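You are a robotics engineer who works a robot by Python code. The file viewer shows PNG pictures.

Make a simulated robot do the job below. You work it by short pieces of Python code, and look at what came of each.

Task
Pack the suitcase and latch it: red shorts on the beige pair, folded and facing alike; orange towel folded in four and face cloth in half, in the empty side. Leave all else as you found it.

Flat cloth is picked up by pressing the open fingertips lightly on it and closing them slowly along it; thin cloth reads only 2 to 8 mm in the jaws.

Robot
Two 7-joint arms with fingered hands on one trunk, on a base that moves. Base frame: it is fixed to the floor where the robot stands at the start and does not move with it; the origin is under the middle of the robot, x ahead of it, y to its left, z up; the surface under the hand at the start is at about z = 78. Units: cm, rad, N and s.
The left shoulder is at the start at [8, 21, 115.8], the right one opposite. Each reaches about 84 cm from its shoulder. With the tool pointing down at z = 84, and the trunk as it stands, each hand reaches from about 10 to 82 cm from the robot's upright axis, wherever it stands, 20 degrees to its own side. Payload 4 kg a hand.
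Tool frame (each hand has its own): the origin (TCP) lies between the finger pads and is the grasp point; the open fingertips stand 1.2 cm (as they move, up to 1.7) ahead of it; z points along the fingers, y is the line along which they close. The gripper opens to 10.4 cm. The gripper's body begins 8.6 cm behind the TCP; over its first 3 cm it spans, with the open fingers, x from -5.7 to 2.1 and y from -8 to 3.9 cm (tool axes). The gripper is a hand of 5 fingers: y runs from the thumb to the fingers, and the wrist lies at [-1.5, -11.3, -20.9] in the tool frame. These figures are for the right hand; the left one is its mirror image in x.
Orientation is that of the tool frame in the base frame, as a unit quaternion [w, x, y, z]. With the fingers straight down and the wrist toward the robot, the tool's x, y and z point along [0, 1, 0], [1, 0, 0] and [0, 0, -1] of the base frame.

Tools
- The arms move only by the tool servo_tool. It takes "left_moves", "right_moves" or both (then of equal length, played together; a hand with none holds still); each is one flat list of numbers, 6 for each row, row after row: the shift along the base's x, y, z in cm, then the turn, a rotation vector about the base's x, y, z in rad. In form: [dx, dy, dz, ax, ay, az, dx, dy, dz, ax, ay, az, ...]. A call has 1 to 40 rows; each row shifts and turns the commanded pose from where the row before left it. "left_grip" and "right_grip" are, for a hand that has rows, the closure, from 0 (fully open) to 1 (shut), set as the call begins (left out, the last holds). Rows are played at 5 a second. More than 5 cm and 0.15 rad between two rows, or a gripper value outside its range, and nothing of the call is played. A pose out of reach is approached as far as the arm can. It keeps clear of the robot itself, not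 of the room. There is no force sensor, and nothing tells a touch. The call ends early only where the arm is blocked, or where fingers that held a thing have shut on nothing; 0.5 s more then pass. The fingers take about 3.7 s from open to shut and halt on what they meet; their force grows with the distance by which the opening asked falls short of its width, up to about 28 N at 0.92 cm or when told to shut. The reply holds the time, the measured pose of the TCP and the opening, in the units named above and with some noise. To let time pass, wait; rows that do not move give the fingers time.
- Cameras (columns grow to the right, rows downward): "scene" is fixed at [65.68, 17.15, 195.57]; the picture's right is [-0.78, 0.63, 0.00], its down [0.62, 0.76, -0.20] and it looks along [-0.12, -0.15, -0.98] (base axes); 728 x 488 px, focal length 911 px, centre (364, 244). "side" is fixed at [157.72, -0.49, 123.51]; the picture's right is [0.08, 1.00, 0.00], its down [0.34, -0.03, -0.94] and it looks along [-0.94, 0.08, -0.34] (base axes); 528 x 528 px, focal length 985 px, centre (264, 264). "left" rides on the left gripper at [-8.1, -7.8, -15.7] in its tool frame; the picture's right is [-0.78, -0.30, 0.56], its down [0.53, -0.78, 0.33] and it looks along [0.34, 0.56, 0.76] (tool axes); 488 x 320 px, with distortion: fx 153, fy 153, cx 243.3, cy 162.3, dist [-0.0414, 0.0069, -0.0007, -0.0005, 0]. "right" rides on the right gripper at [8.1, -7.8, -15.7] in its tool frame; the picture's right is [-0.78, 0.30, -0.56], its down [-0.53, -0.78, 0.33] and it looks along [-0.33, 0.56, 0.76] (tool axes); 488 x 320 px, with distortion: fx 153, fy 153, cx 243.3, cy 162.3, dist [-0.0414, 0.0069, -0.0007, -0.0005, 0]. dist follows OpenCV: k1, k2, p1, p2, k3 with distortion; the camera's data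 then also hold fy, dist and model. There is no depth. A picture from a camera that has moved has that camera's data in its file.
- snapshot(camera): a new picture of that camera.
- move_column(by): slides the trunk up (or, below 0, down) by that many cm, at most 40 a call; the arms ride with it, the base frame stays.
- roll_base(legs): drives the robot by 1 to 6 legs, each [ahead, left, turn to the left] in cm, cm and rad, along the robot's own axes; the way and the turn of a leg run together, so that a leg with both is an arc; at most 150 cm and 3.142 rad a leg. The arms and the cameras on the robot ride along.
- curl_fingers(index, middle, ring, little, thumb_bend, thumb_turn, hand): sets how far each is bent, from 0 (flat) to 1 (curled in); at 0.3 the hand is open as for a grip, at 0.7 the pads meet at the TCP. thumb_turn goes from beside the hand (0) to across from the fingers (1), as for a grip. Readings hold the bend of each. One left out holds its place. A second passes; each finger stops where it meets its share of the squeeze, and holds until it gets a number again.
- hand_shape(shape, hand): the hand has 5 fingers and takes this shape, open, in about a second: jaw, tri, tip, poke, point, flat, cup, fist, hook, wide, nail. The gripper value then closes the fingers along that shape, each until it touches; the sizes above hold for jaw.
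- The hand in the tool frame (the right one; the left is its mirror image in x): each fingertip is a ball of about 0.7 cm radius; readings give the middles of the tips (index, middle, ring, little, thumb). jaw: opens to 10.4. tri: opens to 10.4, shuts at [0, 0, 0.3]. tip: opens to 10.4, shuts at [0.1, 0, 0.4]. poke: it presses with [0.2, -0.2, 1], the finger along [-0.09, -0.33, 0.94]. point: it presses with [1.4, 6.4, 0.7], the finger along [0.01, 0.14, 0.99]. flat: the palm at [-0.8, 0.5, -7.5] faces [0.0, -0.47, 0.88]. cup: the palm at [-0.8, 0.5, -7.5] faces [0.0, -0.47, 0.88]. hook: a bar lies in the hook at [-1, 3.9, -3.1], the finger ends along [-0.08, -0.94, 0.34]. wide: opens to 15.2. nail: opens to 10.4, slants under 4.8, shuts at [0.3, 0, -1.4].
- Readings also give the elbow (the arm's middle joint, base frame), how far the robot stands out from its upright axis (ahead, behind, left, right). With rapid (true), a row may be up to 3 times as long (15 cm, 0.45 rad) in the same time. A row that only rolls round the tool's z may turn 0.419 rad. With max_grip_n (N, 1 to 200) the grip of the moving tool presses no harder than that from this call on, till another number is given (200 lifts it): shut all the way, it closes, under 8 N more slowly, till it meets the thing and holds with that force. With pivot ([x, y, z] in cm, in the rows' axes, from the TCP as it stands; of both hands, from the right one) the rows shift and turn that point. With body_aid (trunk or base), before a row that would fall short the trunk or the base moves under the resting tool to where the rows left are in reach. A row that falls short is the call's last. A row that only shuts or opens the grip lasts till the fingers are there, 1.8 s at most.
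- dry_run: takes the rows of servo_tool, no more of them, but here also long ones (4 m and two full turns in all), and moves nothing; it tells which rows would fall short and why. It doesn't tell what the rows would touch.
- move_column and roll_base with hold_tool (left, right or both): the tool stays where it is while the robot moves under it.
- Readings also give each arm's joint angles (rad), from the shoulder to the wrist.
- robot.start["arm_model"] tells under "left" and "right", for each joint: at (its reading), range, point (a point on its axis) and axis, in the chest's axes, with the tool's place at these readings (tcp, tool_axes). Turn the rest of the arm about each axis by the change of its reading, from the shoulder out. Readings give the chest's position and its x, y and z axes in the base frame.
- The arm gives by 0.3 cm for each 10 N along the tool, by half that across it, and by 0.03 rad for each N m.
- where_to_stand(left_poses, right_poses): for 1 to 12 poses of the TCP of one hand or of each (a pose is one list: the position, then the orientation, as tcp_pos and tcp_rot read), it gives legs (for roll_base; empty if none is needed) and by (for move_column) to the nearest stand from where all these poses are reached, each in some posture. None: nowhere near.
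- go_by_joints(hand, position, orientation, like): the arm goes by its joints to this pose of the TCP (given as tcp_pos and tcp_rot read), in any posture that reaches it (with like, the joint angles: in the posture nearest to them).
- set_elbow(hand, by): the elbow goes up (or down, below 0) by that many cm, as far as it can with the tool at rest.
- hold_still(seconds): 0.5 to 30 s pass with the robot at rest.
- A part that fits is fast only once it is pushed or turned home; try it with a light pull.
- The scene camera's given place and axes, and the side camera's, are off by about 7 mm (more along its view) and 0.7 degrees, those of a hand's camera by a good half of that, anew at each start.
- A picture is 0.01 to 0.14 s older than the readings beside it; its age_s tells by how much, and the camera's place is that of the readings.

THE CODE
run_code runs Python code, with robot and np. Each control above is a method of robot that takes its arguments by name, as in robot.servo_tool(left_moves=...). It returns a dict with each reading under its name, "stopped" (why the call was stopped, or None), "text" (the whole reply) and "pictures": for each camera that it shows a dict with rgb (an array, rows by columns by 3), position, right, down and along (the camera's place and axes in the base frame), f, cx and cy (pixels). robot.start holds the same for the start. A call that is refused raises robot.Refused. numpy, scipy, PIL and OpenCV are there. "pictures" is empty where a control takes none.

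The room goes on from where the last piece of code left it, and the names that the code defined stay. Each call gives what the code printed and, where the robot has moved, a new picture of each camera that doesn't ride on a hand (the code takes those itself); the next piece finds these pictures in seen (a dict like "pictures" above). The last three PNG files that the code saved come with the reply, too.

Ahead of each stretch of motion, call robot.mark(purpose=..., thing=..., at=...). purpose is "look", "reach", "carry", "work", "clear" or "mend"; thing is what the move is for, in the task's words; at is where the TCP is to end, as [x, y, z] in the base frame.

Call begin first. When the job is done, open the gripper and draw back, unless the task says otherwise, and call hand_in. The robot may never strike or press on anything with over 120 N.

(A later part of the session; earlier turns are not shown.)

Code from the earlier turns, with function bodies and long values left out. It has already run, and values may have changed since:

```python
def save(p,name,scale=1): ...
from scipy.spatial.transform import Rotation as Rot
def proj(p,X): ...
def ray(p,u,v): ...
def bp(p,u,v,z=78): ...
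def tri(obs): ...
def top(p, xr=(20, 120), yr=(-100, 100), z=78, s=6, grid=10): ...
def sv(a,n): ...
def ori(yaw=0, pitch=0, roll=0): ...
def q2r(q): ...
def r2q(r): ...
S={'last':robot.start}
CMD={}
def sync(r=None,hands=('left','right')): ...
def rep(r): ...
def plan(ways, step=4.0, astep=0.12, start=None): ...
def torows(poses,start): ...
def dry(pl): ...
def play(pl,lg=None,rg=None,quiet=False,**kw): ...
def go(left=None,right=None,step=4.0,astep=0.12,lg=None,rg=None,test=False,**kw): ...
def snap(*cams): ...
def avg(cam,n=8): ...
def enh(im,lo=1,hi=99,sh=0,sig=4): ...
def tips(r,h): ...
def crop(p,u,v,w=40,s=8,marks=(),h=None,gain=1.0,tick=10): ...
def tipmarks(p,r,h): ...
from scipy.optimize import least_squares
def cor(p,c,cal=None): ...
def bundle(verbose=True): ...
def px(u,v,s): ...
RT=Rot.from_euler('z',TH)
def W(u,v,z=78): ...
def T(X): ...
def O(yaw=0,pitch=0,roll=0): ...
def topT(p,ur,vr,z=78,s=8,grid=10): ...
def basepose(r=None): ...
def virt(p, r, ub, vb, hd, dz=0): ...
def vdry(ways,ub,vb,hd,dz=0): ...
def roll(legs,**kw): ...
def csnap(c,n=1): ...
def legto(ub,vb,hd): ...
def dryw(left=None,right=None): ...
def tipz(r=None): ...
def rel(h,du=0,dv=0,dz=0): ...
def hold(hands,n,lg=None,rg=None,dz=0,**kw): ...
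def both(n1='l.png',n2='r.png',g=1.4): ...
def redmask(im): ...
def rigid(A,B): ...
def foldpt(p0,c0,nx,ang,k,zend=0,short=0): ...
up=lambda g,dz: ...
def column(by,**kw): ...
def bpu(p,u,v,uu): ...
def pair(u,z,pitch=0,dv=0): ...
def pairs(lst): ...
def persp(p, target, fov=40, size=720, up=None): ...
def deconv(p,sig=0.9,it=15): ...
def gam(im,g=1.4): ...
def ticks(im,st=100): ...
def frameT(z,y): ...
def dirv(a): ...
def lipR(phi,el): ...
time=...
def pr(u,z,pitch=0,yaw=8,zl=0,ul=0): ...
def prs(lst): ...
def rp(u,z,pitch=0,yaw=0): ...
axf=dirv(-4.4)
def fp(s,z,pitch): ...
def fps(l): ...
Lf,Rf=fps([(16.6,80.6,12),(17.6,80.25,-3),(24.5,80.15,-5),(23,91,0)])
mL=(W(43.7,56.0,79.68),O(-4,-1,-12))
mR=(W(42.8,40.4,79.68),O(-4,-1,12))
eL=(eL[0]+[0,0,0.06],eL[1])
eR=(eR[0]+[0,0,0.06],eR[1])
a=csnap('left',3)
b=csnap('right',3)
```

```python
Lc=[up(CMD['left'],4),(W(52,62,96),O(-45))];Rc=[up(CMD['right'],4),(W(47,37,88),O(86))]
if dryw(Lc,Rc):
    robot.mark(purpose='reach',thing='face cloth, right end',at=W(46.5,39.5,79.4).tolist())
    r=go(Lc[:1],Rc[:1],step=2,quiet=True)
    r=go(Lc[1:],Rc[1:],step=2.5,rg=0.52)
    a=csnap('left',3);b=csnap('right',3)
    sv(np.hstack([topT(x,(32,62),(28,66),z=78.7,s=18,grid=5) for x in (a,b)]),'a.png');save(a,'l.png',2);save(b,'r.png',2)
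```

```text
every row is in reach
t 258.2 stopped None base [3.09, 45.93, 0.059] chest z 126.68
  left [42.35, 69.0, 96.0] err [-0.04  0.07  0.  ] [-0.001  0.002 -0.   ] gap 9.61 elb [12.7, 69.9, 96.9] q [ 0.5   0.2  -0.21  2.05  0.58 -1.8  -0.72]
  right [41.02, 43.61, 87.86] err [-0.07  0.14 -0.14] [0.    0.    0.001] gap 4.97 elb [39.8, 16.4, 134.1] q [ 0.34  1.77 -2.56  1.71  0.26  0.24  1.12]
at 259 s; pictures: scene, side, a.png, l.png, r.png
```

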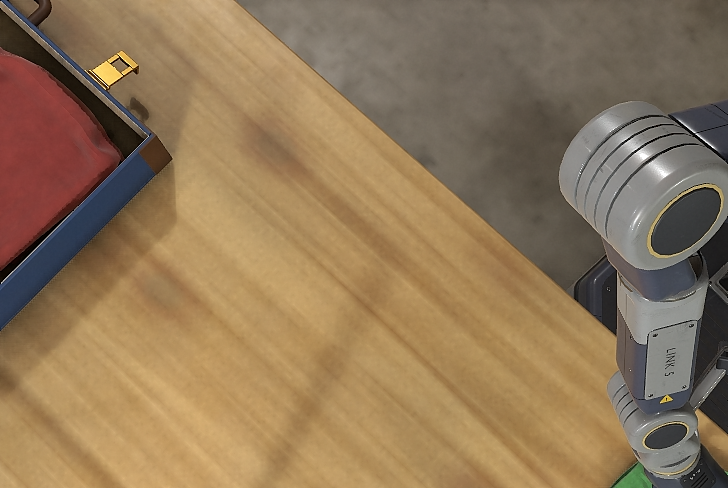

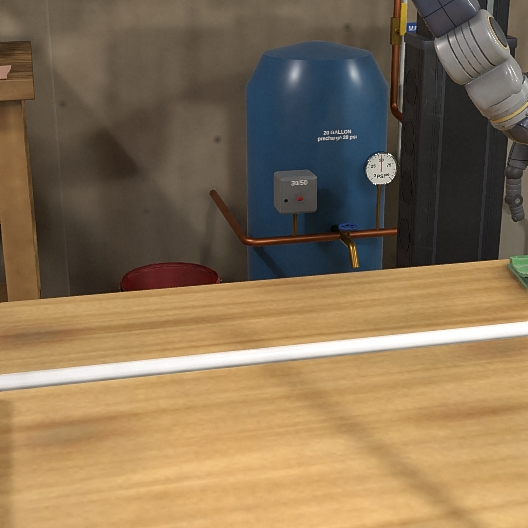

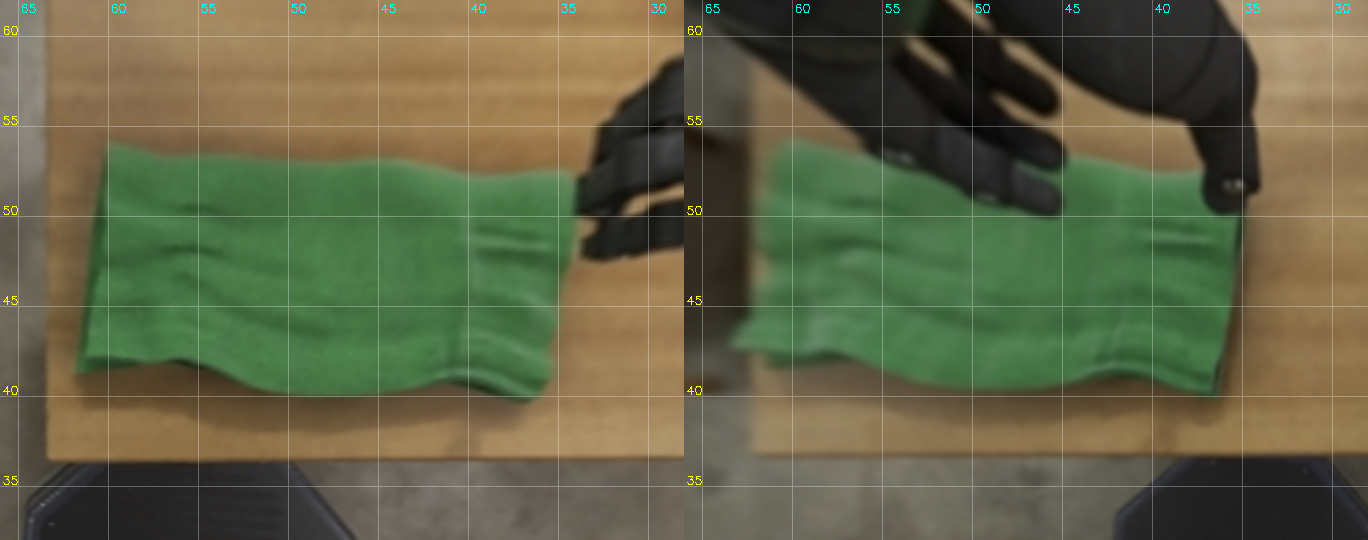

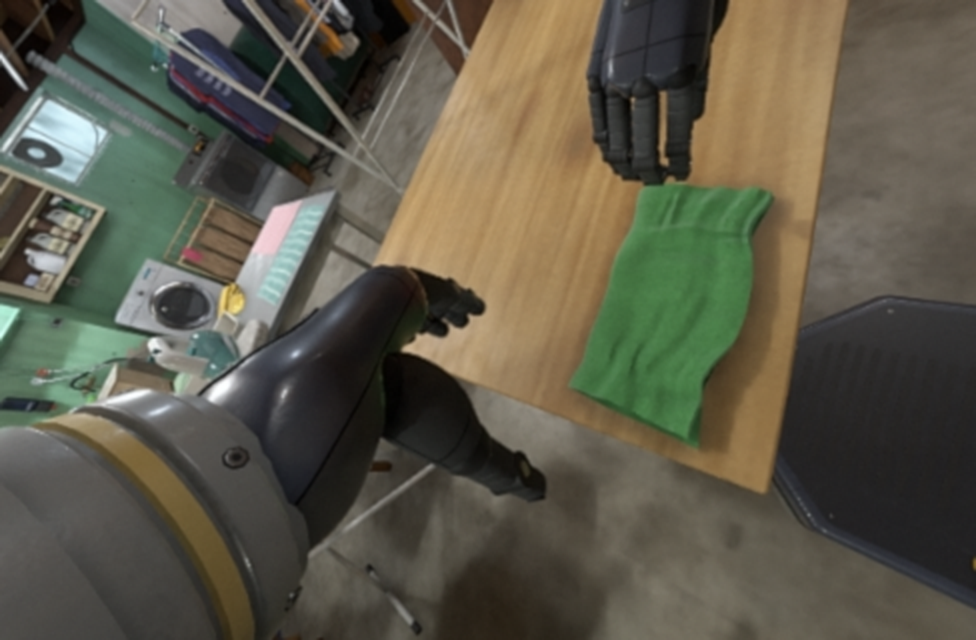

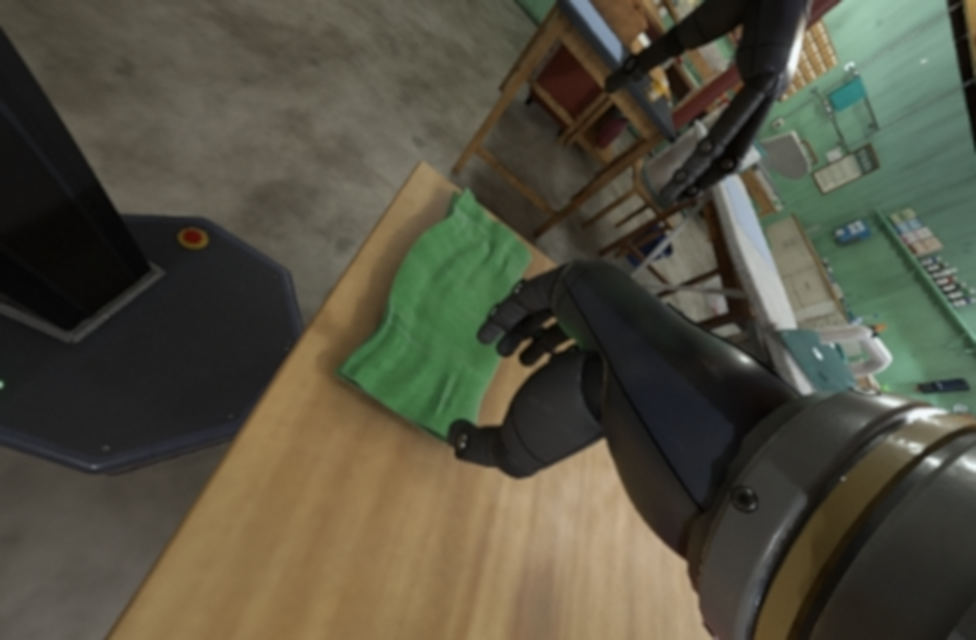

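```python
gR=(W(46.1,39.4,79.4),O(85))
r=go(None,[up(gR,2.5),gR],step=[2,1],rg=0.55); tipz()
e=r['right_tcp_pos'][2]-79.4
if 0.08<e<0.5:
    r=hold(['right'],11,rg=1,quiet=True)
    a0=csnap('left',2);b0=csnap('right',2)
    robot.mark(purpose='carry',thing='face cloth onto the towel',at=W(68,-83,83).tolist())
    r=go(None,[rel('right',dz=9,dv=2)],step=2)
    a=csnap('left',2);b=csnap('right',2)
    sv(np.vstack([np.hstack([crop(x,325,135,w=80,h=80,s=3.5,gain=1.2,tick=20),crop(y,225,170,w=80,h=80,s=3.5,gain=1.3,tick=20)]) for x,y in((a0,b0),(a,b))]),'z.png')
```

```text
t 262.8 stopped None base [3.09, 45.93, 0.059] chest z 126.71
  left [42.27, 69.01, 96.0] err [-0.12  0.08  0.  ] [-0.001  0.002  0.002] gap 9.61 elb [12.7, 69.9, 96.9] q [ 0.5   0.2  -0.21  2.04  0.58 -1.79 -0.72]
  right [39.69, 45.88, 79.62] err [-0.16  0.17  0.22] [0.004 0.004 0.003] gap 4.78 elb [41.1, 17.6, 125.4] q [ 0.29  1.47 -2.55  1.53  0.23  0.14  1.05]
  tips left [[55.65, 57.56, 95.78], [56.96, 58.64, 95.57], [58.06, 59.81, 95.86], [58.95, 61.1, 97.84], [47.65, 66.36, 95.9]] [0.31, 0.3, 0.3, 0.3, 0.34, 0.97]
  tips right [[45.64, 42.63, 79.26], [47.35, 42.5, 79.41], [49.01, 42.43, 79.59], [50.58, 42.46, 80.86], [45.74, 36.54, 79.28]] [0.53, 0.52, 0.52, 0.52, 0.5, 1.0]
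t 269.7 stopped None base [3.09, 45.93, 0.059] chest z 126.69
  left [42.33, 69.03, 96.0] err [-0.06  0.1   0.  ] [-0.001  0.002  0.002] gap 9.61 elb [12.7, 69.9, 96.9] q [ 0.5   0.2  -0.21  2.05  0.58 -1.8  -0.72]
  right [39.49, 47.77, 88.27] err [-0.07  0.08 -0.13] [-0.     0.006  0.001] gap 0.0 elb [40.7, 19.6, 134.1] q [ 0.23  1.76 -2.53  1.73  0.32  0.14  1.18]
at 270 s; pictures: scene, side, z.png
```

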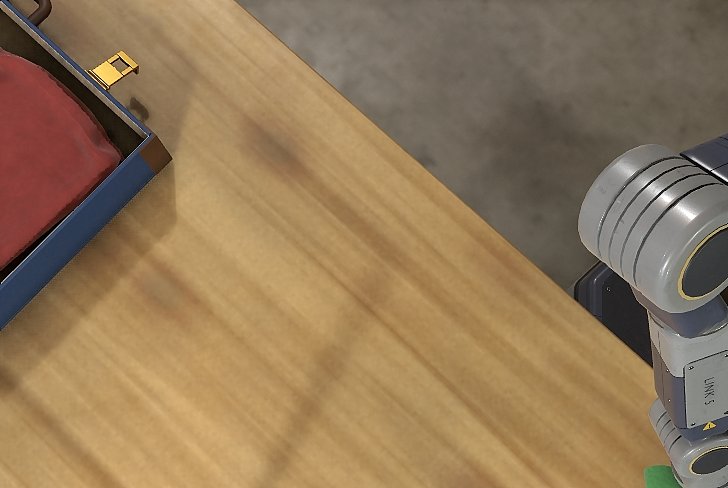

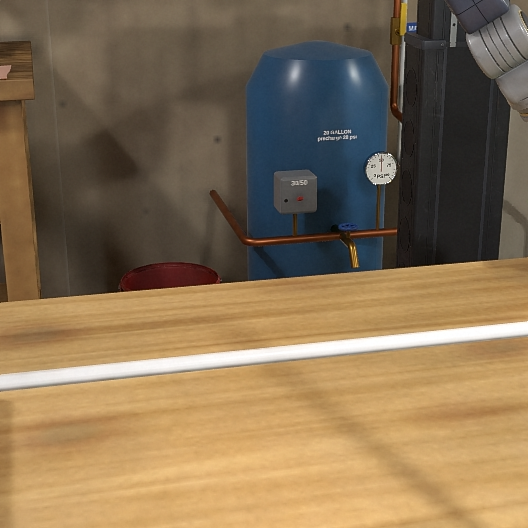

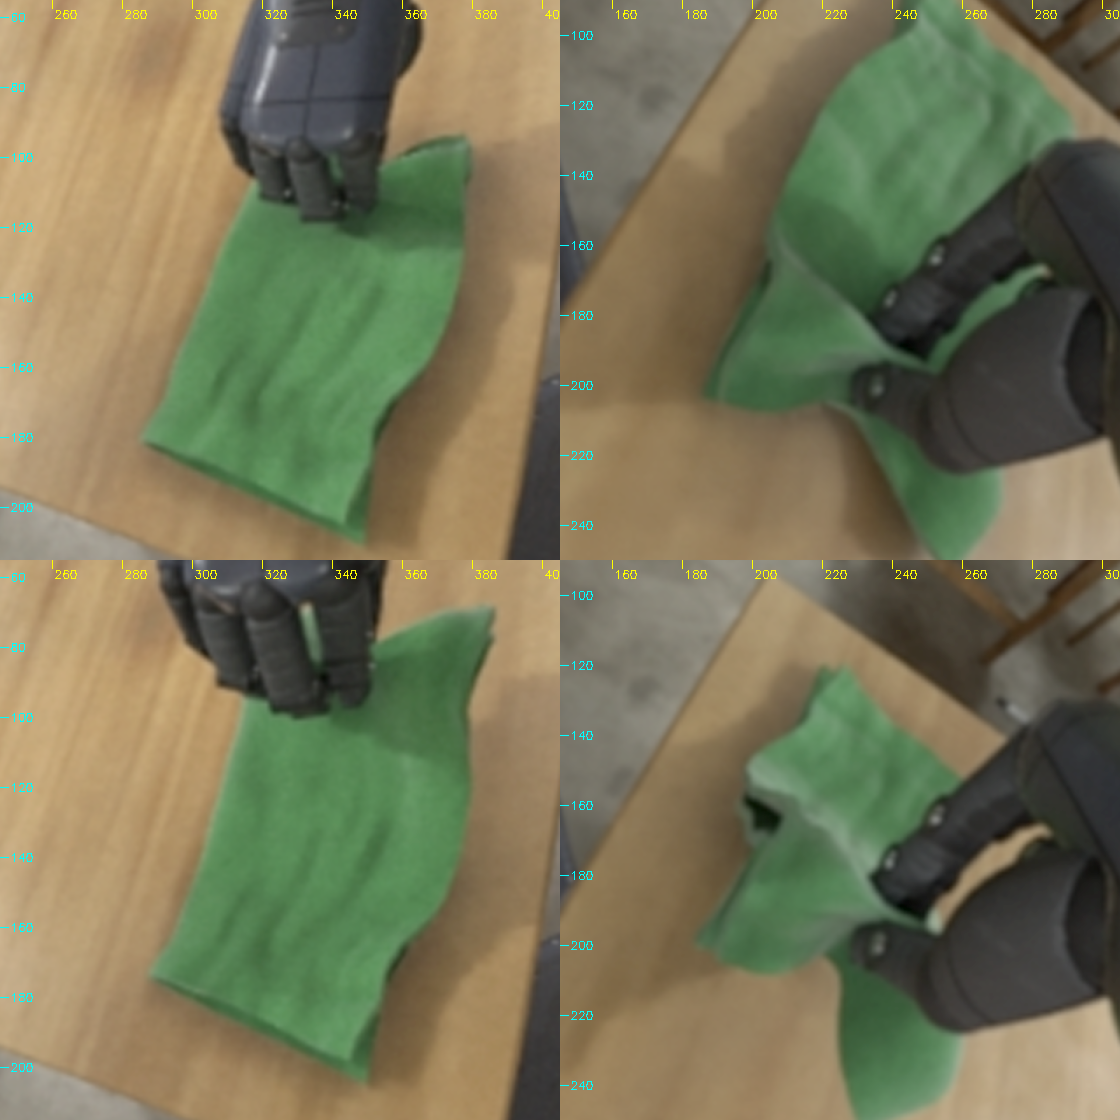

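```python
stand=(22,-60,0)
hR=(W(78,-83,114),O(0)); hL=(W(70,-54,108),O(-50))
La=[(W(57,62,103),O(-48)),virt(*hL,*stand)];Ra=[(W(52,41,103),O(65)),virt(*hR,*stand)]
print(T(La[1][0]),T(Ra[1][0]))
pl=plan({'left':La,'right':Ra},step=[2.2,2.4],astep=0.11); d=dry(pl)
if 'every row is in reach' in d['text']:
    r=play(pl)
    time.sleep(2)
    sd=csnap('side');a=csnap('left');b=csnap('right');save(a,'l.png',2);save(b,'r.png',2)
```

```text
[ 58.11  46.76 108.  ] [ 63.54  17.17 114.  ]
DRY 20 rows: right hand would fall short: row 18, 19, 20 (row 18: joint 5, 6, 7 at its end (1 is at the shoulder); short by 1.9 cm and 0.087 rad; another posture of the arm reaches the last pose; with body_aid the robot looks for a place from which the rows are in reach)
left fingertips at the last pose, as now bent (base frame): [[54.3, 50.1, 107.8], [55.6, 51.2, 107.7], [56.7, 52.3, 108.0], [57.7, 53.6, 110.0], [46.5, 59.2, 108.0]]
right fingertips at the last pose, as now bent (base frame): [[60.8, 27.0, 113.4], [60.7, 25.6, 113.5], [60.6, 23.7, 113.9], [60.8, 22.2, 115.1], [59.0, 26.5, 113.6]]
at 272 s; pictures: scene, side
```

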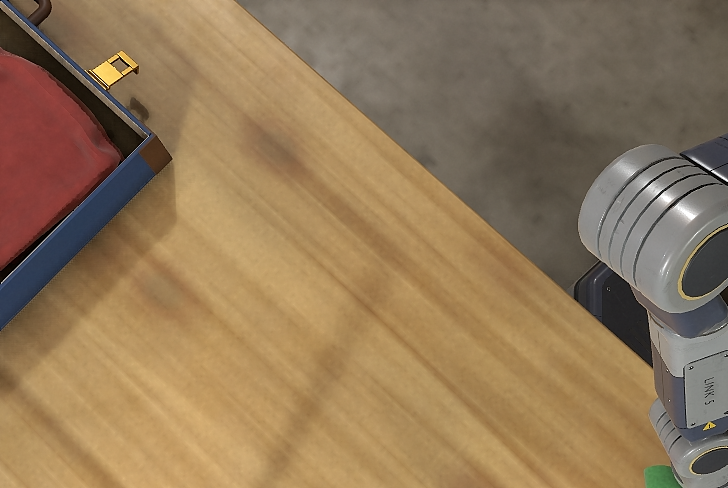

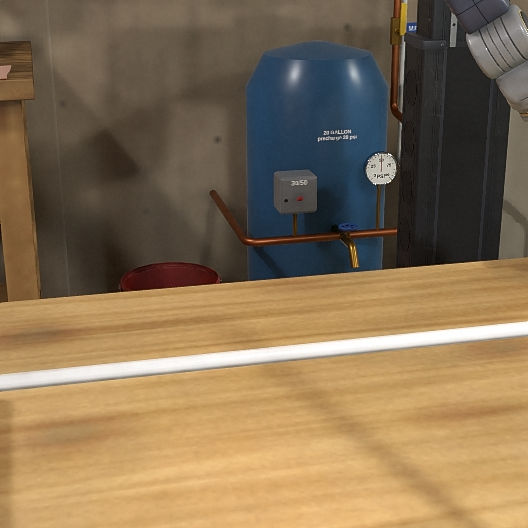

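```python
AM=robot.start['arm_model']
def fk(h,q,r=None):
    r=r or S['last']; m=AM[h]; Rr=Rot.identity(); t=np.zeros(3); pts=[]
    for i in range(7):
        p=Rr.apply(m['point'][i])+t; ax=Rr.apply(m['axis'][i]); pts.append(p)
        D=Rot.from_rotvec(ax/np.linalg.norm(ax)*(q[i]-m['at'][i])); Rr=D*Rr; t=D.apply(t-p)+p
    C=Rot.from_matrix(np.array(r['chest axes']).T); c=np.array(r['chest position'])
    return C.apply(Rr.apply(m['tcp'])+t)+c, C*Rr*Rot.from_matrix(np.array(m['tool_axes']).T), C.apply(np.array(pts))+c
def ik(h,p,R,q0,w=0.05,r=None):
    lo,hi=np.array(AM[h]['range']).T
    def f(q):
        a,b,_=fk(h,q,r); return np.r_[a-p,20*(b*R.inv()).as_rotvec(),w*(q-q0)]
    s=least_squares(f,np.clip(q0,lo+1e-3,hi-1e-3),bounds=(lo,hi)); return s.x,np.linalg.norm(s.fun[:6])
qn=np.array(S['last']['right_joint angles']); print(fk('right',qn)[0],S['last']['right_tcp_pos'])
like=np.array([0.84,1.6,-1.3,1.55,1.2,-1.35,0.7])
q1,e=ik('right',*Ra[1],like);print(np.round(q1,2),e)
for f in np.linspace(0,1,9):
    p,R,pts=fk('right',qn+(q1-qn)*f); z=RT.inv().apply(R.apply([0,0,1])); y=RT.inv().apply(R.apply([0,1,0]))
    print(round(f,2),T(p),'tilt',round(np.degrees(np.arccos(-z[2]))),'yaw',round(np.degrees(np.arctan2(y[1],y[0]))),'elbow',T(pts[3]))
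```

```text
[39.29280385 47.75628008 88.37562247] [39.49, 47.77, 88.27]
[ 0.91  1.6  -1.29  1.64  1.19 -1.36  0.73] 2.5562673123172375e-05
0.0 [45.85 41.5  88.38] tilt 0 yaw 85 elbow [ 43.06  13.44 134.12]
0.12 [52.31 43.02 91.5 ] tilt 8 yaw 73 elbow [ 42.19  10.87 133.31]
0.25 [58.24 42.27 95.21] tilt 14 yaw 60 elbow [ 41.07   8.41 132.46]
0.38 [63.04 39.59 99.05] tilt 17 yaw 47 elbow [ 39.74   6.1  131.57]
0.5 [ 66.32  35.54 102.69] tilt 18 yaw 34 elbow [ 38.2    3.95 130.66]
0.62 [ 67.92  30.75 105.96] tilt 16 yaw 22 elbow [ 36.48   1.99 129.74]
0.75 [ 67.85  25.83 108.85] tilt 12 yaw 11 elbow [ 34.61   0.22 128.8 ]
0.88 [ 66.31  21.22 111.48] tilt 6 yaw 2 elbow [ 32.61  -1.32 127.85]
1.0 [ 63.54  17.17 114.  ] tilt 0 yaw -5 elbow [ 30.51  -2.65 126.91]
at 272 s; pictures: none, as the robot has not moved
```

```python
L1=[(W(58,55,104),La[1][1])];R1=[(W(51,42,100),O(80))]
if dryw(L1,R1):
    r=go(L1,R1,step=2.0)
    r=robot.go_by_joints(hand='right',position=Ra[1][0].tolist(),orientation=r2q(Ra[1][1]),like=[float(x) for x in q1]); S['last']=r; CMD['right']=Ra[1]; rep(r)
    time.sleep(2)
    sd=csnap('side');a=csnap('left');b=csnap('right');save(a,'l.png',2);save(b,'r.png',2)
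```

```text
every row is in reach
t 277.9 stopped None base [3.09, 45.93, 0.059] chest z 126.63
  left [49.28, 62.95, 103.96] err [-0.06  0.07 -0.04] [ 0.001 -0.004  0.003] gap 9.61 elb [24.1, 73.4, 101.0] q [ 0.3   0.61 -0.27  1.85  0.69 -1.89 -0.5 ]
  right [44.32, 49.02, 99.85] err [ 0.    0.02 -0.15] [0.004 0.004 0.002] gap 0.0 elb [37.7, 12.8, 136.1] q [ 0.46  1.86 -2.06  1.74 -0.87  0.48  2.44]
Traceback (most recent call last):
  File "code77", line 4, in <module>
    r=robot.go_by_joints(hand='right',position=Ra[1][0].tolist(),orientation=r2q(Ra[1][1]),like=[float(x) for x in q1]); S['last']=r; CMD['right']=Ra[1]; rep(r)
Refused: it found no way there; nothing moved
at 278 s; pictures: scene, side
```

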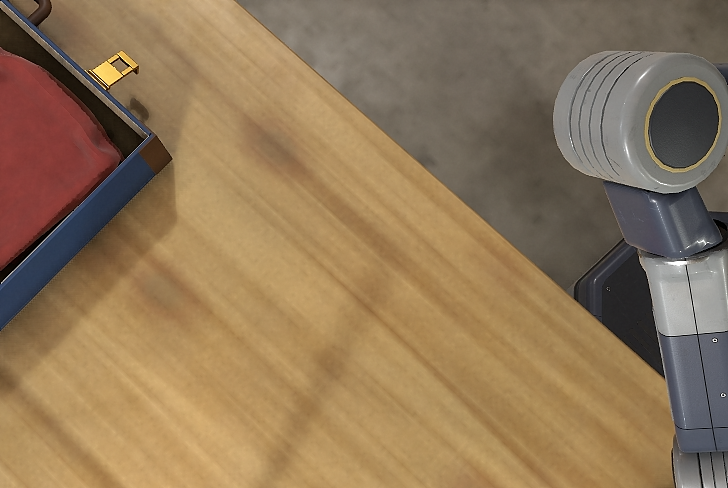

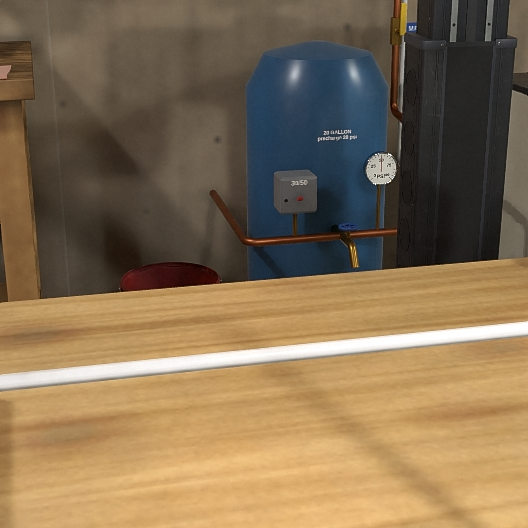

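```python
qn=np.array(S['last']['right_joint angles'])
def showpath(qa,qb,h='right'):
    for f in np.linspace(0,1,7):
        p,R,pts=fk(h,qa+(qb-qa)*f); z=RT.inv().apply(R.apply([0,0,1])); y=RT.inv().apply(R.apply([0,1,0]))
        print(round(f,2),T(p),'tilt',round(np.degrees(np.arccos(-z[2]))),'yaw',round(np.degrees(np.arctan2(y[1],y[0]))),'wrist',T(pts[5]))
showpath(qn,q1)
# self-motion of the arm at the present tool pose
q=qn.copy(); 
def selfmotion(h,q,n,sgn):
    out=[q.copy()];p0,R0_,_=fk(h,q);prev=None
    for _ in range(n):
        J=np.zeros((6,7))
        for i in range(7):
            dq=np.zeros(7);dq[i]=1e-4;a_,b_,_=fk(h,q+dq);c_,d_,_=fk(h,q);J[:,i]=np.r_[a_-c_,20*(b_*d_.inv()).as_rotvec()]/1e-4
        nv=np.linalg.svd(J)[2][-1]
        if prev is None: nv*=sgn*np.sign(fk(h,q+1e-3*nv)[2][3][2]-fk(h,q)[2][3][2])
        elif nv@prev<0: nv=-nv
        prev=nv;q=q+0.15*nv
        for _ in range(2):
            a_,b_,_=fk(h,q);q=q+np.linalg.pinv(J)@np.r_[p0-a_,20*(R0_*b_.inv()).as_rotvec()]
        out.append(q.copy())
    return out
for sg in(1,-1):
    for q in selfmotion('right',qn,24,sg)[::4]: print(sg,np.round(q,2),T(fk('right',q)[2][3]))
a=csnap('left');b=csnap('right');save(a,'l.png',2);save(b,'r.png',2)
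```

```text
0.0 [50.74 42.06 99.97] tilt 0 yaw 80 wrist [ 50.29  30.56 120.85]
0.17 [ 57.58  47.42 108.42] tilt 25 yaw 70 wrist [ 51.13  29.58 122.87]
0.33 [ 65.97  45.39 116.69] tilt 41 yaw 53 wrist [ 51.9   28.07 125.12]
0.5 [ 72.45  37.44 121.17] tilt 46 yaw 28 wrist [ 52.5   26.01 127.51]
0.67 [ 74.36  27.69 120.71] tilt 39 yaw 5 wrist [ 52.81  23.38 129.98]
0.83 [ 71.01  20.34 117.13] tilt 21 yaw -6 wrist [ 52.73  20.23 132.45]
1.0 [ 63.58  17.14 113.91] tilt 0 yaw -5 wrist [ 52.15  16.63 134.84]
1 [ 0.46  1.86 -2.06  1.74 -0.87  0.48  2.44] [ 39.17   7.14 136.08]
1 [ 0.37  2.   -2.24  1.74 -0.44  0.38  2.13] [ 39.2  10.4 140.2]
1 [ 0.27  2.09 -2.39  1.74  0.    0.35  1.77] [ 39.02  13.44 142.85]
1 [ 0.15  2.17 -2.56  1.74  0.44  0.38  1.42] [ 38.68  16.83 144.94]
1 [-0.02  2.24 -2.79  1.74  0.85  0.47  1.12] [ 38.05  21.37 146.72]
1 [-0.27  2.28 -3.12  1.74  1.18  0.64  0.92] [ 36.94  27.49 147.61]
1 [-0.57  2.24 -3.51  1.74  1.44  0.86  0.83] [ 35.34  34.53 146.62]
-1 [ 0.46  1.86 -2.06  1.74 -0.87  0.48  2.44] [ 39.17   7.14 136.08]
-1 [ 0.56  1.63 -1.84  1.74 -1.26  0.69  2.66] [ 38.61   4.07 128.97]
-1 [ 0.6   1.32 -1.58  1.74 -1.57  1.    2.73] [ 37.09   3.59 119.32]
-1 [ 0.55  1.01 -1.28  1.74 -1.82  1.32  2.68] [ 34.82   7.12 110.11]
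-1 [ 0.38  0.75 -0.93  1.74 -2.06  1.59  2.58] [ 32.5   13.28 103.84]
-1 [ 0.11  0.6  -0.52  1.74 -2.27  1.78  2.45] [ 30.72  19.55 100.85]
-1 [-0.21  0.54 -0.09  1.74 -2.45  1.9   2.32] [29.43 25.08 99.9 ]
at 280 s; pictures: l.png, r.png
```

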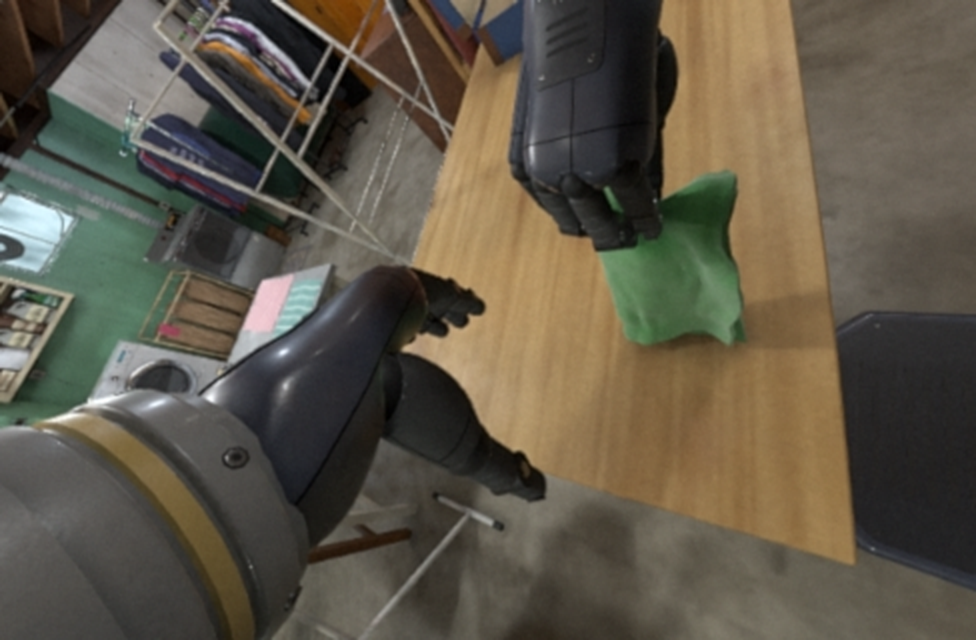

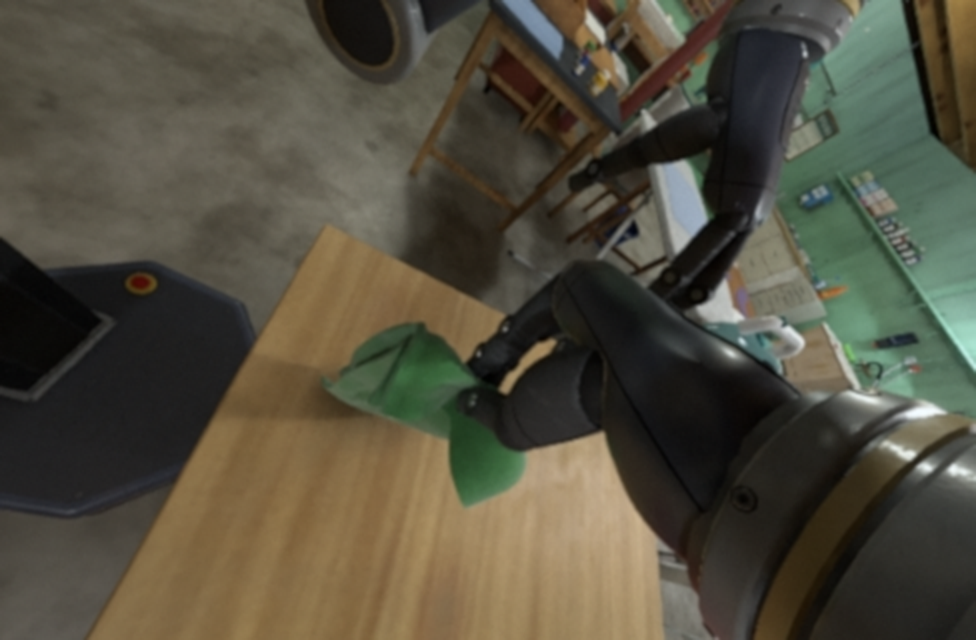

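```python
vr=-83.3
seq=[(W(78,vr,113),O(0)),rp(89,104),rp(89,102),rp(80,98),rp(68,83),rp(68,100)]
for sd_ in [(22,-60,-15),(22,-58,-25),(23,-55,-30),(24,-52,-35)]:
    d=vdry({'right':seq},*sd_)
d=vdry({'right':seq},22,-60,0,dz=8)
d=vdry({'right':seq},24,-58,-20,dz=8)
```

```text
(22, -60, -15, 0) right hand would fall short: row 1, 2, 3, 4, 5, 6 (row 1: joint 5, 7 at its end (1 is at the shoulder); short by 4.4 cm and 0.244 rad; another posture of the arm reaches the last pose; with body_aid the robot looks for a place from which the rows are in reach)
(22, -58, -25, 0) right hand would fall short: row 1, 2, 3, 4, 5, 6 (row 1: joint 5, 7 at its end (1 is at the shoulder); short by 3.3 cm and 0.157 rad; another posture of the arm reaches the last pose; with body_aid the robot looks for a place from which the rows are in reach)
(23, -55, -30, 0) right hand would fall short: row 1, 2, 4, 5, 6 (row 1: joint 5, 7 at its end (1 is at the shoulder); short by 2.3 cm and 0.105 rad; another posture of the arm reaches the last pose; with body_aid the robot looks for a place from which the rows are in reach)
(24, -52, -35, 0) right hand would fall short: row 1, 3 (row 1: joint 5, 7 at its end (1 is at the shoulder); short by 0.5 cm and 0.017 rad; another posture of the arm reaches the last pose; with body_aid the robot looks for a place from which the rows are in reach)
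(22, -60, 0, 8) right hand would fall short: row 1, 2, 3, 4, 5, 6 (row 1: joint 5, 7 at its end (1 is at the shoulder); short by 4.2 cm and 0.244 rad; another posture of the arm reaches the last pose; with body_aid the robot looks for a place from which the rows are in reach)
(24, -58, -20, 8) right hand would fall short: row 1, 2, 3, 4, 5, 6 (row 1: joint 5, 7 at its end (1 is at the shoulder); short by 2.9 cm and 0.175 rad; another posture of the arm reaches the last pose; with body_aid the robot looks for a place from which the rows are in reach)
at 283 s; pictures: scene, side
```

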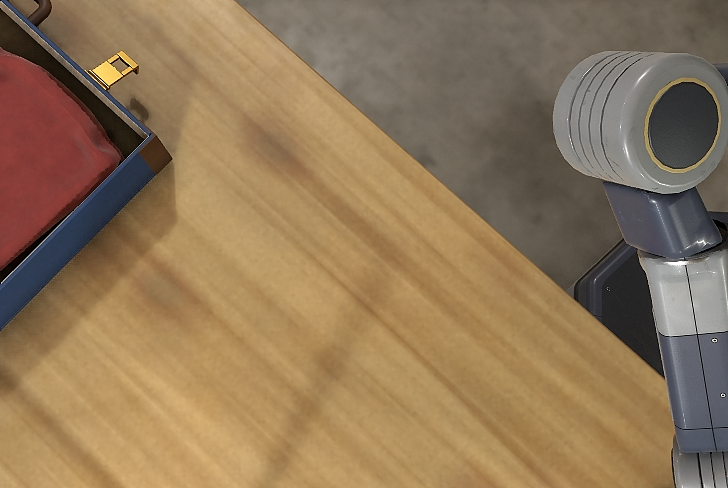

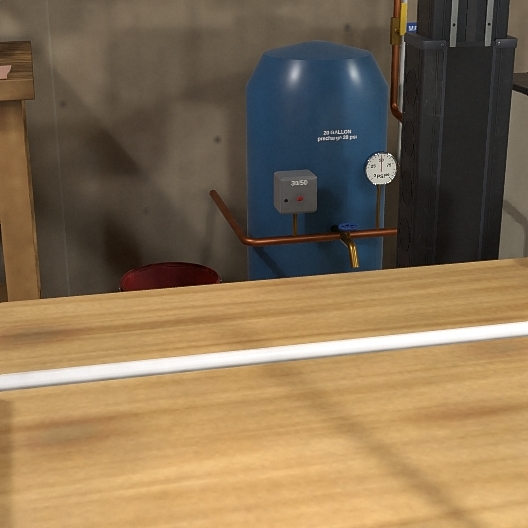

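```python
obst=np.vstack([tips(S['last'],'left'),CMD['left'][0]+CMD['left'][1].apply([[-8.1,-7.8,-15.7],[0,3,-8],[0,-4,-8]])])
best=[]
for (u,v,z,yaw) in [(58,20,113,-5),(54,22,113,-5),(50,22,113,0),(50,25,113,15),(54,25,113,20),(48,20,113,-5)]:
  for q5 in (0.0,0.4,0.8):
    lk=np.array([0.8,1.2,-1.3,1.9,q5,-1.5,1.3])
    lo,hi=np.array(AM['right']['range']).T; pt,Rt=W(u,v,z),O(yaw)
    f=lambda q:np.r_[fk('right',q)[0]-pt,20*(fk('right',q)[1]*Rt.inv()).as_rotvec(),0.5*(q[4]-q5)]
    s_=least_squares(f,lk,bounds=(lo+0.05,hi-0.05)); qb=s_.x
    if np.linalg.norm(s_.fun[:6])>0.1: continue
    ps=[fk('right',qn+(qb-qn)*t) for t in np.linspace(0,1,13)]
    P_=np.array([p[0] for p in ps]); d_=(pt-P_[0])/np.linalg.norm(pt-P_[0])
    dev=np.max(np.linalg.norm((P_-P_[0])-np.outer((P_-P_[0])@d_,d_),axis=1))
    tilt=max(np.degrees(np.arccos(-p[1].apply([0,0,1])[2])) for p in ps)
    clr=min(np.linalg.norm(obst-(p[0]+p[1].apply(o)),axis=1).min() for p in ps for o in([0,0,0],[0,4,-7],[-5,3,-5],[8.1,-7.8,-15.7]))
    best.append(((u,v,z,yaw),qb,dev,tilt,clr)); print((u,v,z,yaw),np.round(qb,2),'dev',round(dev,1),'tilt',round(tilt),'clr',round(clr,1),'elb',T(ps[-1][2][3]))
```

```text
(58, 20, 113, -5) [ 0.59  1.01 -0.67  1.89  0.59 -1.96  0.47] dev 31.0 tilt 65 clr 3.9 elb [ 34.25   7.23 109.37]
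(58, 20, 113, -5) [ 0.59  1.01 -0.67  1.89  0.59 -1.96  0.47] dev 31.0 tilt 65 clr 3.9 elb [ 34.25   7.21 109.39]
(58, 20, 113, -5) [ 0.76  1.16 -0.9   1.89  0.8  -1.82  0.64] dev 27.0 tilt 57 clr 4.1 elb [ 32.6    2.24 113.64]
(54, 22, 113, -5) [ 0.72  1.1  -0.86  2.05  0.77 -1.96  0.71] dev 27.7 tilt 59 clr 4.7 elb [ 32.74   3.54 111.87]
(54, 22, 113, -5) [ 0.72  1.1  -0.86  2.05  0.77 -1.96  0.71] dev 27.7 tilt 59 clr 4.7 elb [ 32.74   3.53 111.89]
(54, 22, 113, -5) [ 0.75  1.13 -0.89  2.05  0.8  -1.93  0.73] dev 27.1 tilt 58 clr 4.6 elb [ 32.48   2.77 112.67]
(50, 22, 113, 0) [ 0.84  1.11 -0.88  2.18  0.91 -1.96  0.7 ] dev 26.7 tilt 57 clr 5.1 elb [ 30.33   1.61 112.04]
(50, 22, 113, 0) [ 0.84  1.11 -0.88  2.18  0.91 -1.96  0.7 ] dev 26.7 tilt 57 clr 5.1 elb [ 30.33   1.6  112.06]
(50, 22, 113, 0) [ 0.84  1.11 -0.88  2.18  0.91 -1.96  0.7 ] dev 26.7 tilt 57 clr 5.1 elb [ 30.33   1.59 112.07]
(50, 25, 113, 15) [ 0.73  1.02 -0.77  2.15  0.94 -1.96  0.46] dev 27.6 tilt 58 clr 4.7 elb [ 31.79   4.53 109.68]
(50, 25, 113, 15) [ 0.73  1.02 -0.77  2.15  0.94 -1.96  0.46] dev 27.6 tilt 58 clr 4.7 elb [ 31.79   4.52 109.69]
(50, 25, 113, 15) [ 0.73  1.02 -0.77  2.15  0.94 -1.96  0.46] dev 27.6 tilt 58 clr 4.7 elb [ 31.8    4.51 109.7 ]
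(54, 25, 113, 20) [ 0.57  0.96 -0.61  1.99  0.83 -1.96  0.22] dev 29.8 tilt 63 clr 3.9 elb [ 33.75   8.16 108.05]
(54, 25, 113, 20) [ 0.57  0.96 -0.61  1.99  0.83 -1.96  0.22] dev 29.8 tilt 63 clr 3.9 elb [ 33.75   8.14 108.06]
(54, 25, 113, 20) [ 0.57  0.96 -0.62  1.99  0.83 -1.96  0.22] dev 29.8 tilt 63 clr 3.9 elb [ 33.75   8.13 108.08]
(48, 20, 113, -5) [ 0.96  1.15 -0.91  2.25  0.97 -1.96  0.8 ] dev 26.1 tilt 55 clr 4.9 elb [ 27.88  -0.54 113.22]
(48, 20, 113, -5) [ 0.96  1.15 -0.91  2.25  0.97 -1.96  0.8 ] dev 26.1 tilt 55 clr 4.9 elb [ 27.88  -0.54 113.24]
(48, 20, 113, -5) [ 0.96  1.15 -0.91  2.25  0.97 -1.96  0.8 ] dev 26.1 tilt 55 clr 4.9 elb [ 27.89  -0.55 113.26]
at 283 s; pictures: none, as the robot has not moved
```

```python
sm=selfmotion('right',qn,14,1)
def evalpath(qa,qb):
    ps=[fk('right',qa+(qb-qa)*t) for t in np.linspace(0,1,13)]
    P_=np.array([p[0] for p in ps]); d_=(P_[-1]-P_[0])/np.linalg.norm(P_[-1]-P_[0])
    dev=np.max(np.linalg.norm((P_-P_[0])-np.outer((P_-P_[0])@d_,d_),axis=1))
    tilt=max(np.degrees(np.arccos(-p[1].apply([0,0,1])[2])) for p in ps)
    clr=min(np.linalg.norm(obst-(p[0]+p[1].apply(o)),axis=1).min() for p in ps for o in([0,0,0],[0,4,-7],[-5,3,-5],[8.1,-7.8,-15.7]))
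    return np.round([dev,tilt,clr],1)
for lk in ([0.91,1.6,-1.29,1.64,1.19,-1.36,0.73],[0.85,2.0,-1.7,1.64,1.35,-1.0,0.9]):
    qb,e=ik('right',*Ra[1],np.array(lk)); print(np.round(qb,2),round(e,3))
    for k in (0,4,8,11): print('  elbow z',round(fk('right',sm[k])[2][3][2],1),np.round(sm[k],2),evalpath(sm[k],qb))
qb2=qb
```

```text
[ 0.91  1.6  -1.29  1.65  1.19 -1.36  0.74] 0.0
  elbow z 136.1 [ 0.46  1.86 -2.06  1.74 -0.87  0.48  2.44] [21.6 46.2  5.7]
  elbow z 140.2 [ 0.37  2.   -2.24  1.74 -0.44  0.38  2.13] [18.9 37.8  5.2]
  elbow z 142.8 [ 0.27  2.09 -2.39  1.74  0.    0.35  1.77] [16.1 29.7  5.2]
  elbow z 144.4 [ 0.18  2.15 -2.51  1.74  0.33  0.36  1.51] [14.2 23.8  5.8]
[ 0.95  1.96 -1.63  1.65  1.5  -1.01  0.82] 0.0
  elbow z 136.1 [ 0.46  1.86 -2.06  1.74 -0.87  0.48  2.44] [17.5 36.6  7. ]
  elbow z 140.2 [ 0.37  2.   -2.24  1.74 -0.44  0.38  2.13] [15.3 30.2  6.8]
  elbow z 142.8 [ 0.27  2.09 -2.39  1.74  0.    0.35  1.77] [13.2 24.1  7. ]
  elbow z 144.4 [ 0.18  2.15 -2.51  1.74  0.33  0.36  1.51] [11.6 19.7  7.2]
at 283 s; pictures: none, as the robot has not moved
```

```python
r=go([(W(57,66,107),La[1][1])],None,step=3)
try:
    r=robot.go_by_joints(hand='right',position=Ra[1][0].tolist(),orientation=r2q(Ra[1][1]),like=[float(x) for x in qb2]); S['last']=r; CMD['right']=Ra[1]; rep(r)
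    time.sleep(2)
    sd=csnap('side');a=csnap('left');b=csnap('right');save(a,'l.png',2);save(b,'r.png',2)
except robot.Refused as e: print('refused',e)
```

```text
t 286.3 stopped None base [3.09, 45.93, 0.059] chest z 126.72
  left [46.66, 73.71, 106.93] err [-0.09  0.09 -0.07] [-0.    -0.004  0.003] gap 9.61 elb [21.9, 82.1, 103.6] q [ 0.76  0.75 -0.45  1.82  1.03 -1.96 -0.57]
  right [44.25, 49.13, 99.85] err [-0.07  0.13 -0.15] [0.004 0.004 0.002] gap 0.0 elb [37.7, 12.8, 136.1] q [ 0.46  1.86 -2.07  1.74 -0.87  0.48  2.45]
refused it found no way there; nothing moved
at 286 s; pictures: scene, side
```

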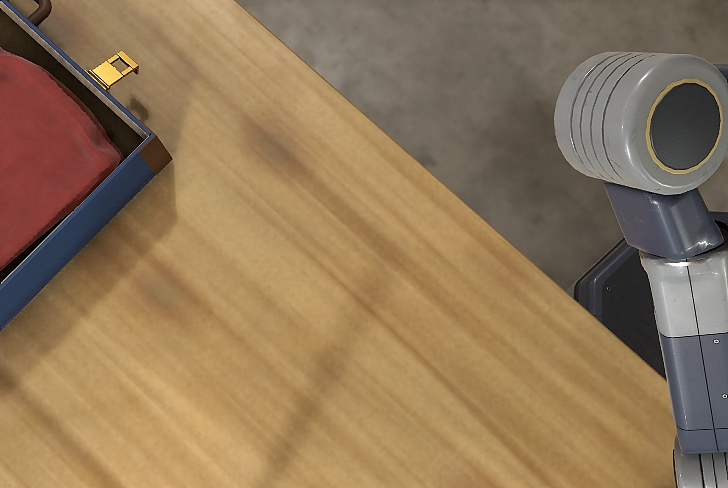

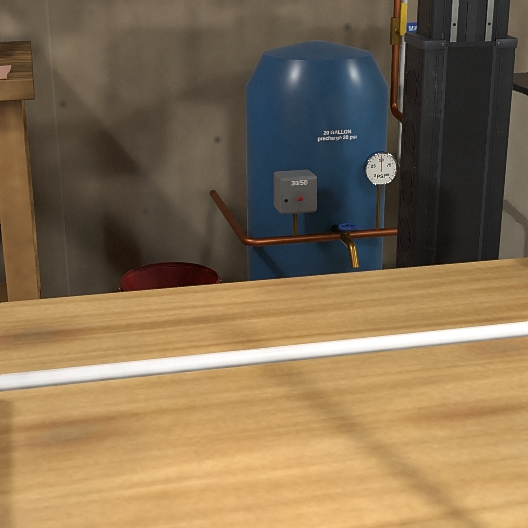

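```python
qn=np.array(S['last']['right_joint angles'])
p0_,R0_,_=fk('right',qn); dp=CMD['right'][0]-p0_
def jrows(qa,qb,n):
    out=[]
    for t in np.linspace(0,1,n+1)[1:]:
        p,R,_=fk('right',qa+(qb-qa)*t); out.append((p+dp*(1-t),R))
    return out
JR=jrows(qn,qb2,26)
rows=np.array(torows(JR,CMD['right'])).reshape(-1,6); print(np.linalg.norm(rows[:,:3],axis=1).max(),np.linalg.norm(rows[:,3:],axis=1).max())
tail=[virt(*x,*stand) for x in seq[1:]]
print(dryw(None,JR+tail))
print([T(x[0]).tolist() for x in JR[::4]])
```

```text
2.4079142328630847 0.09213442727234476
right hand would fall short: row 18, 19, 20, 21, 22, 23, 24, 25, 26, 27, 28, 29, 30, 31 (row 18: joint 5, 7 at its end (1 is at the shoulder); short by 0.8 cm and 0.052 rad; another posture of the arm reaches the last pose; with body_aid the robot looks for a place from which the rows are in reach)
False
[[52.13, 43.16, 101.51], [58.23, 45.19, 108.1], [65.17, 42.57, 114.04], [70.58, 36.11, 117.66], [72.63, 28.13, 118.3], [70.67, 21.32, 116.66], [65.27, 17.61, 114.49]]
at 289 s; pictures: scene, side
```

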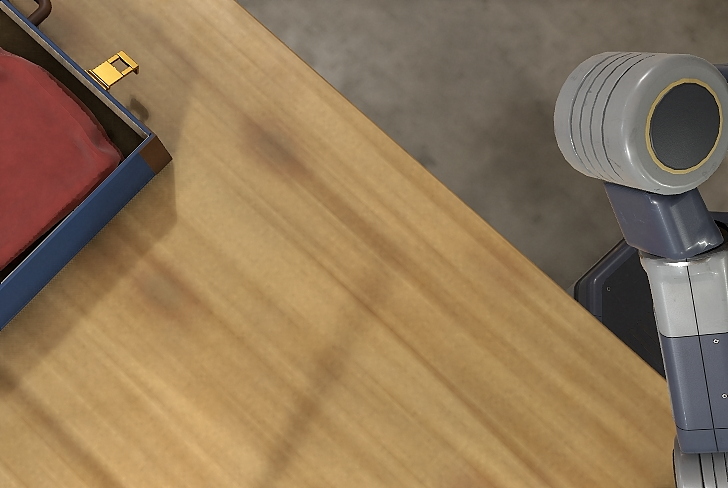

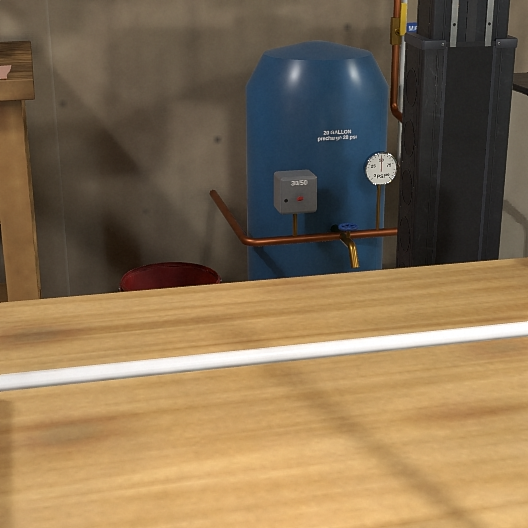

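```python
def byjoints(h,q):
    p,R,_=fk(h,q)
    r=robot.go_by_joints(hand=h,position=p.tolist(),orientation=r2q(R),like=[float(x) for x in q]); S['last']=r; CMD[h]=(p,R); rep(r); return r
qmid=qn+0.58*(qb2-qn); print(np.round(qmid,2),T(fk('right',qmid)[0]),evalpath(qn,qmid))
try:
    r=byjoints('right',qmid)
    if r['right_joint angles'][5]<0:
        if dryw(None,[Ra[1]]+tail):
            r=go(None,[Ra[1]],step=2,astep=0.1)
    time.sleep(2)
    sd=csnap('side');a=csnap('left');b=csnap('right');save(a,'l.png',2);save(b,'r.png',2)
except robot.Refused as e: print('refused',e)
```

```text
[ 0.74  1.92 -1.81  1.68  0.5  -0.38  1.51] [ 72.03  32.03 118.34] [ 7.7 36.5  6.8]
refused it found no way there; nothing moved
at 291 s; pictures: scene, side
```

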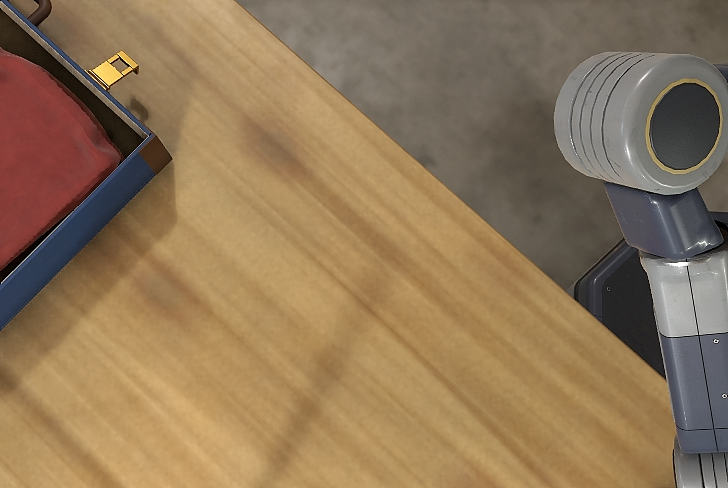

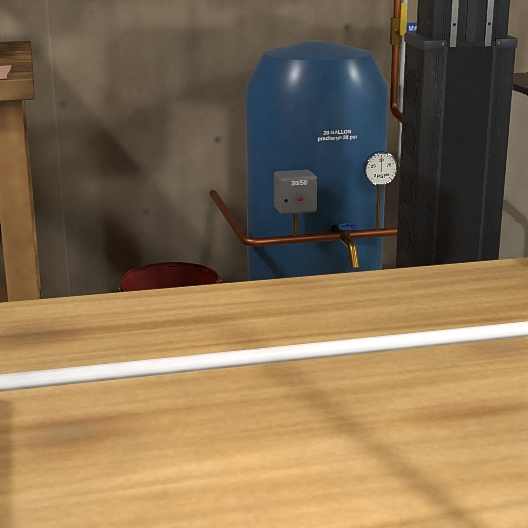

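```python
column(9)
qn=np.array(S['last']['right_joint angles'])
obst=np.vstack([tips(S['last'],'left'),CMD['left'][0]+CMD['left'][1].apply([[-8.1,-7.8,-15.7],[0,3,-8],[0,-4,-8]])])
qb3,e=ik('right',*Ra[1],np.array([0.9,1.6,-1.7,1.64,1.2,-0.9,0.9])); print(np.round(qb3,2),e,evalpath(qn,qb3))
try:
    r=byjoints('right',qb3)
    time.sleep(2)
    sd=csnap('side');a=csnap('left');b=csnap('right');save(a,'l.png',2);save(b,'r.png',2)
except robot.Refused as e: print('refused',e)
```

```text
t 294.3 stopped None base [3.09, 45.93, 0.059] chest z 135.67
  left [46.7, 73.7, 115.86] err [0. 0. 0.] [0. 0. 0.] gap 9.61 elb [21.9, 82.1, 112.5] q [ 0.76  0.75 -0.45  1.82  1.03 -1.96 -0.57]
  right [44.28, 49.13, 108.75] err [0. 0. 0.] [0. 0. 0.] gap 0.0 elb [37.7, 12.8, 144.9] q [ 0.46  1.85 -2.06  1.74 -0.88  0.48  2.46]
[ 0.93  1.69 -1.7   1.68  1.16 -0.98  0.93] 2.4684454754834063e-05 [17.3 35.  15.7]
refused it found no way there; nothing moved
at 294 s; pictures: scene, side
```

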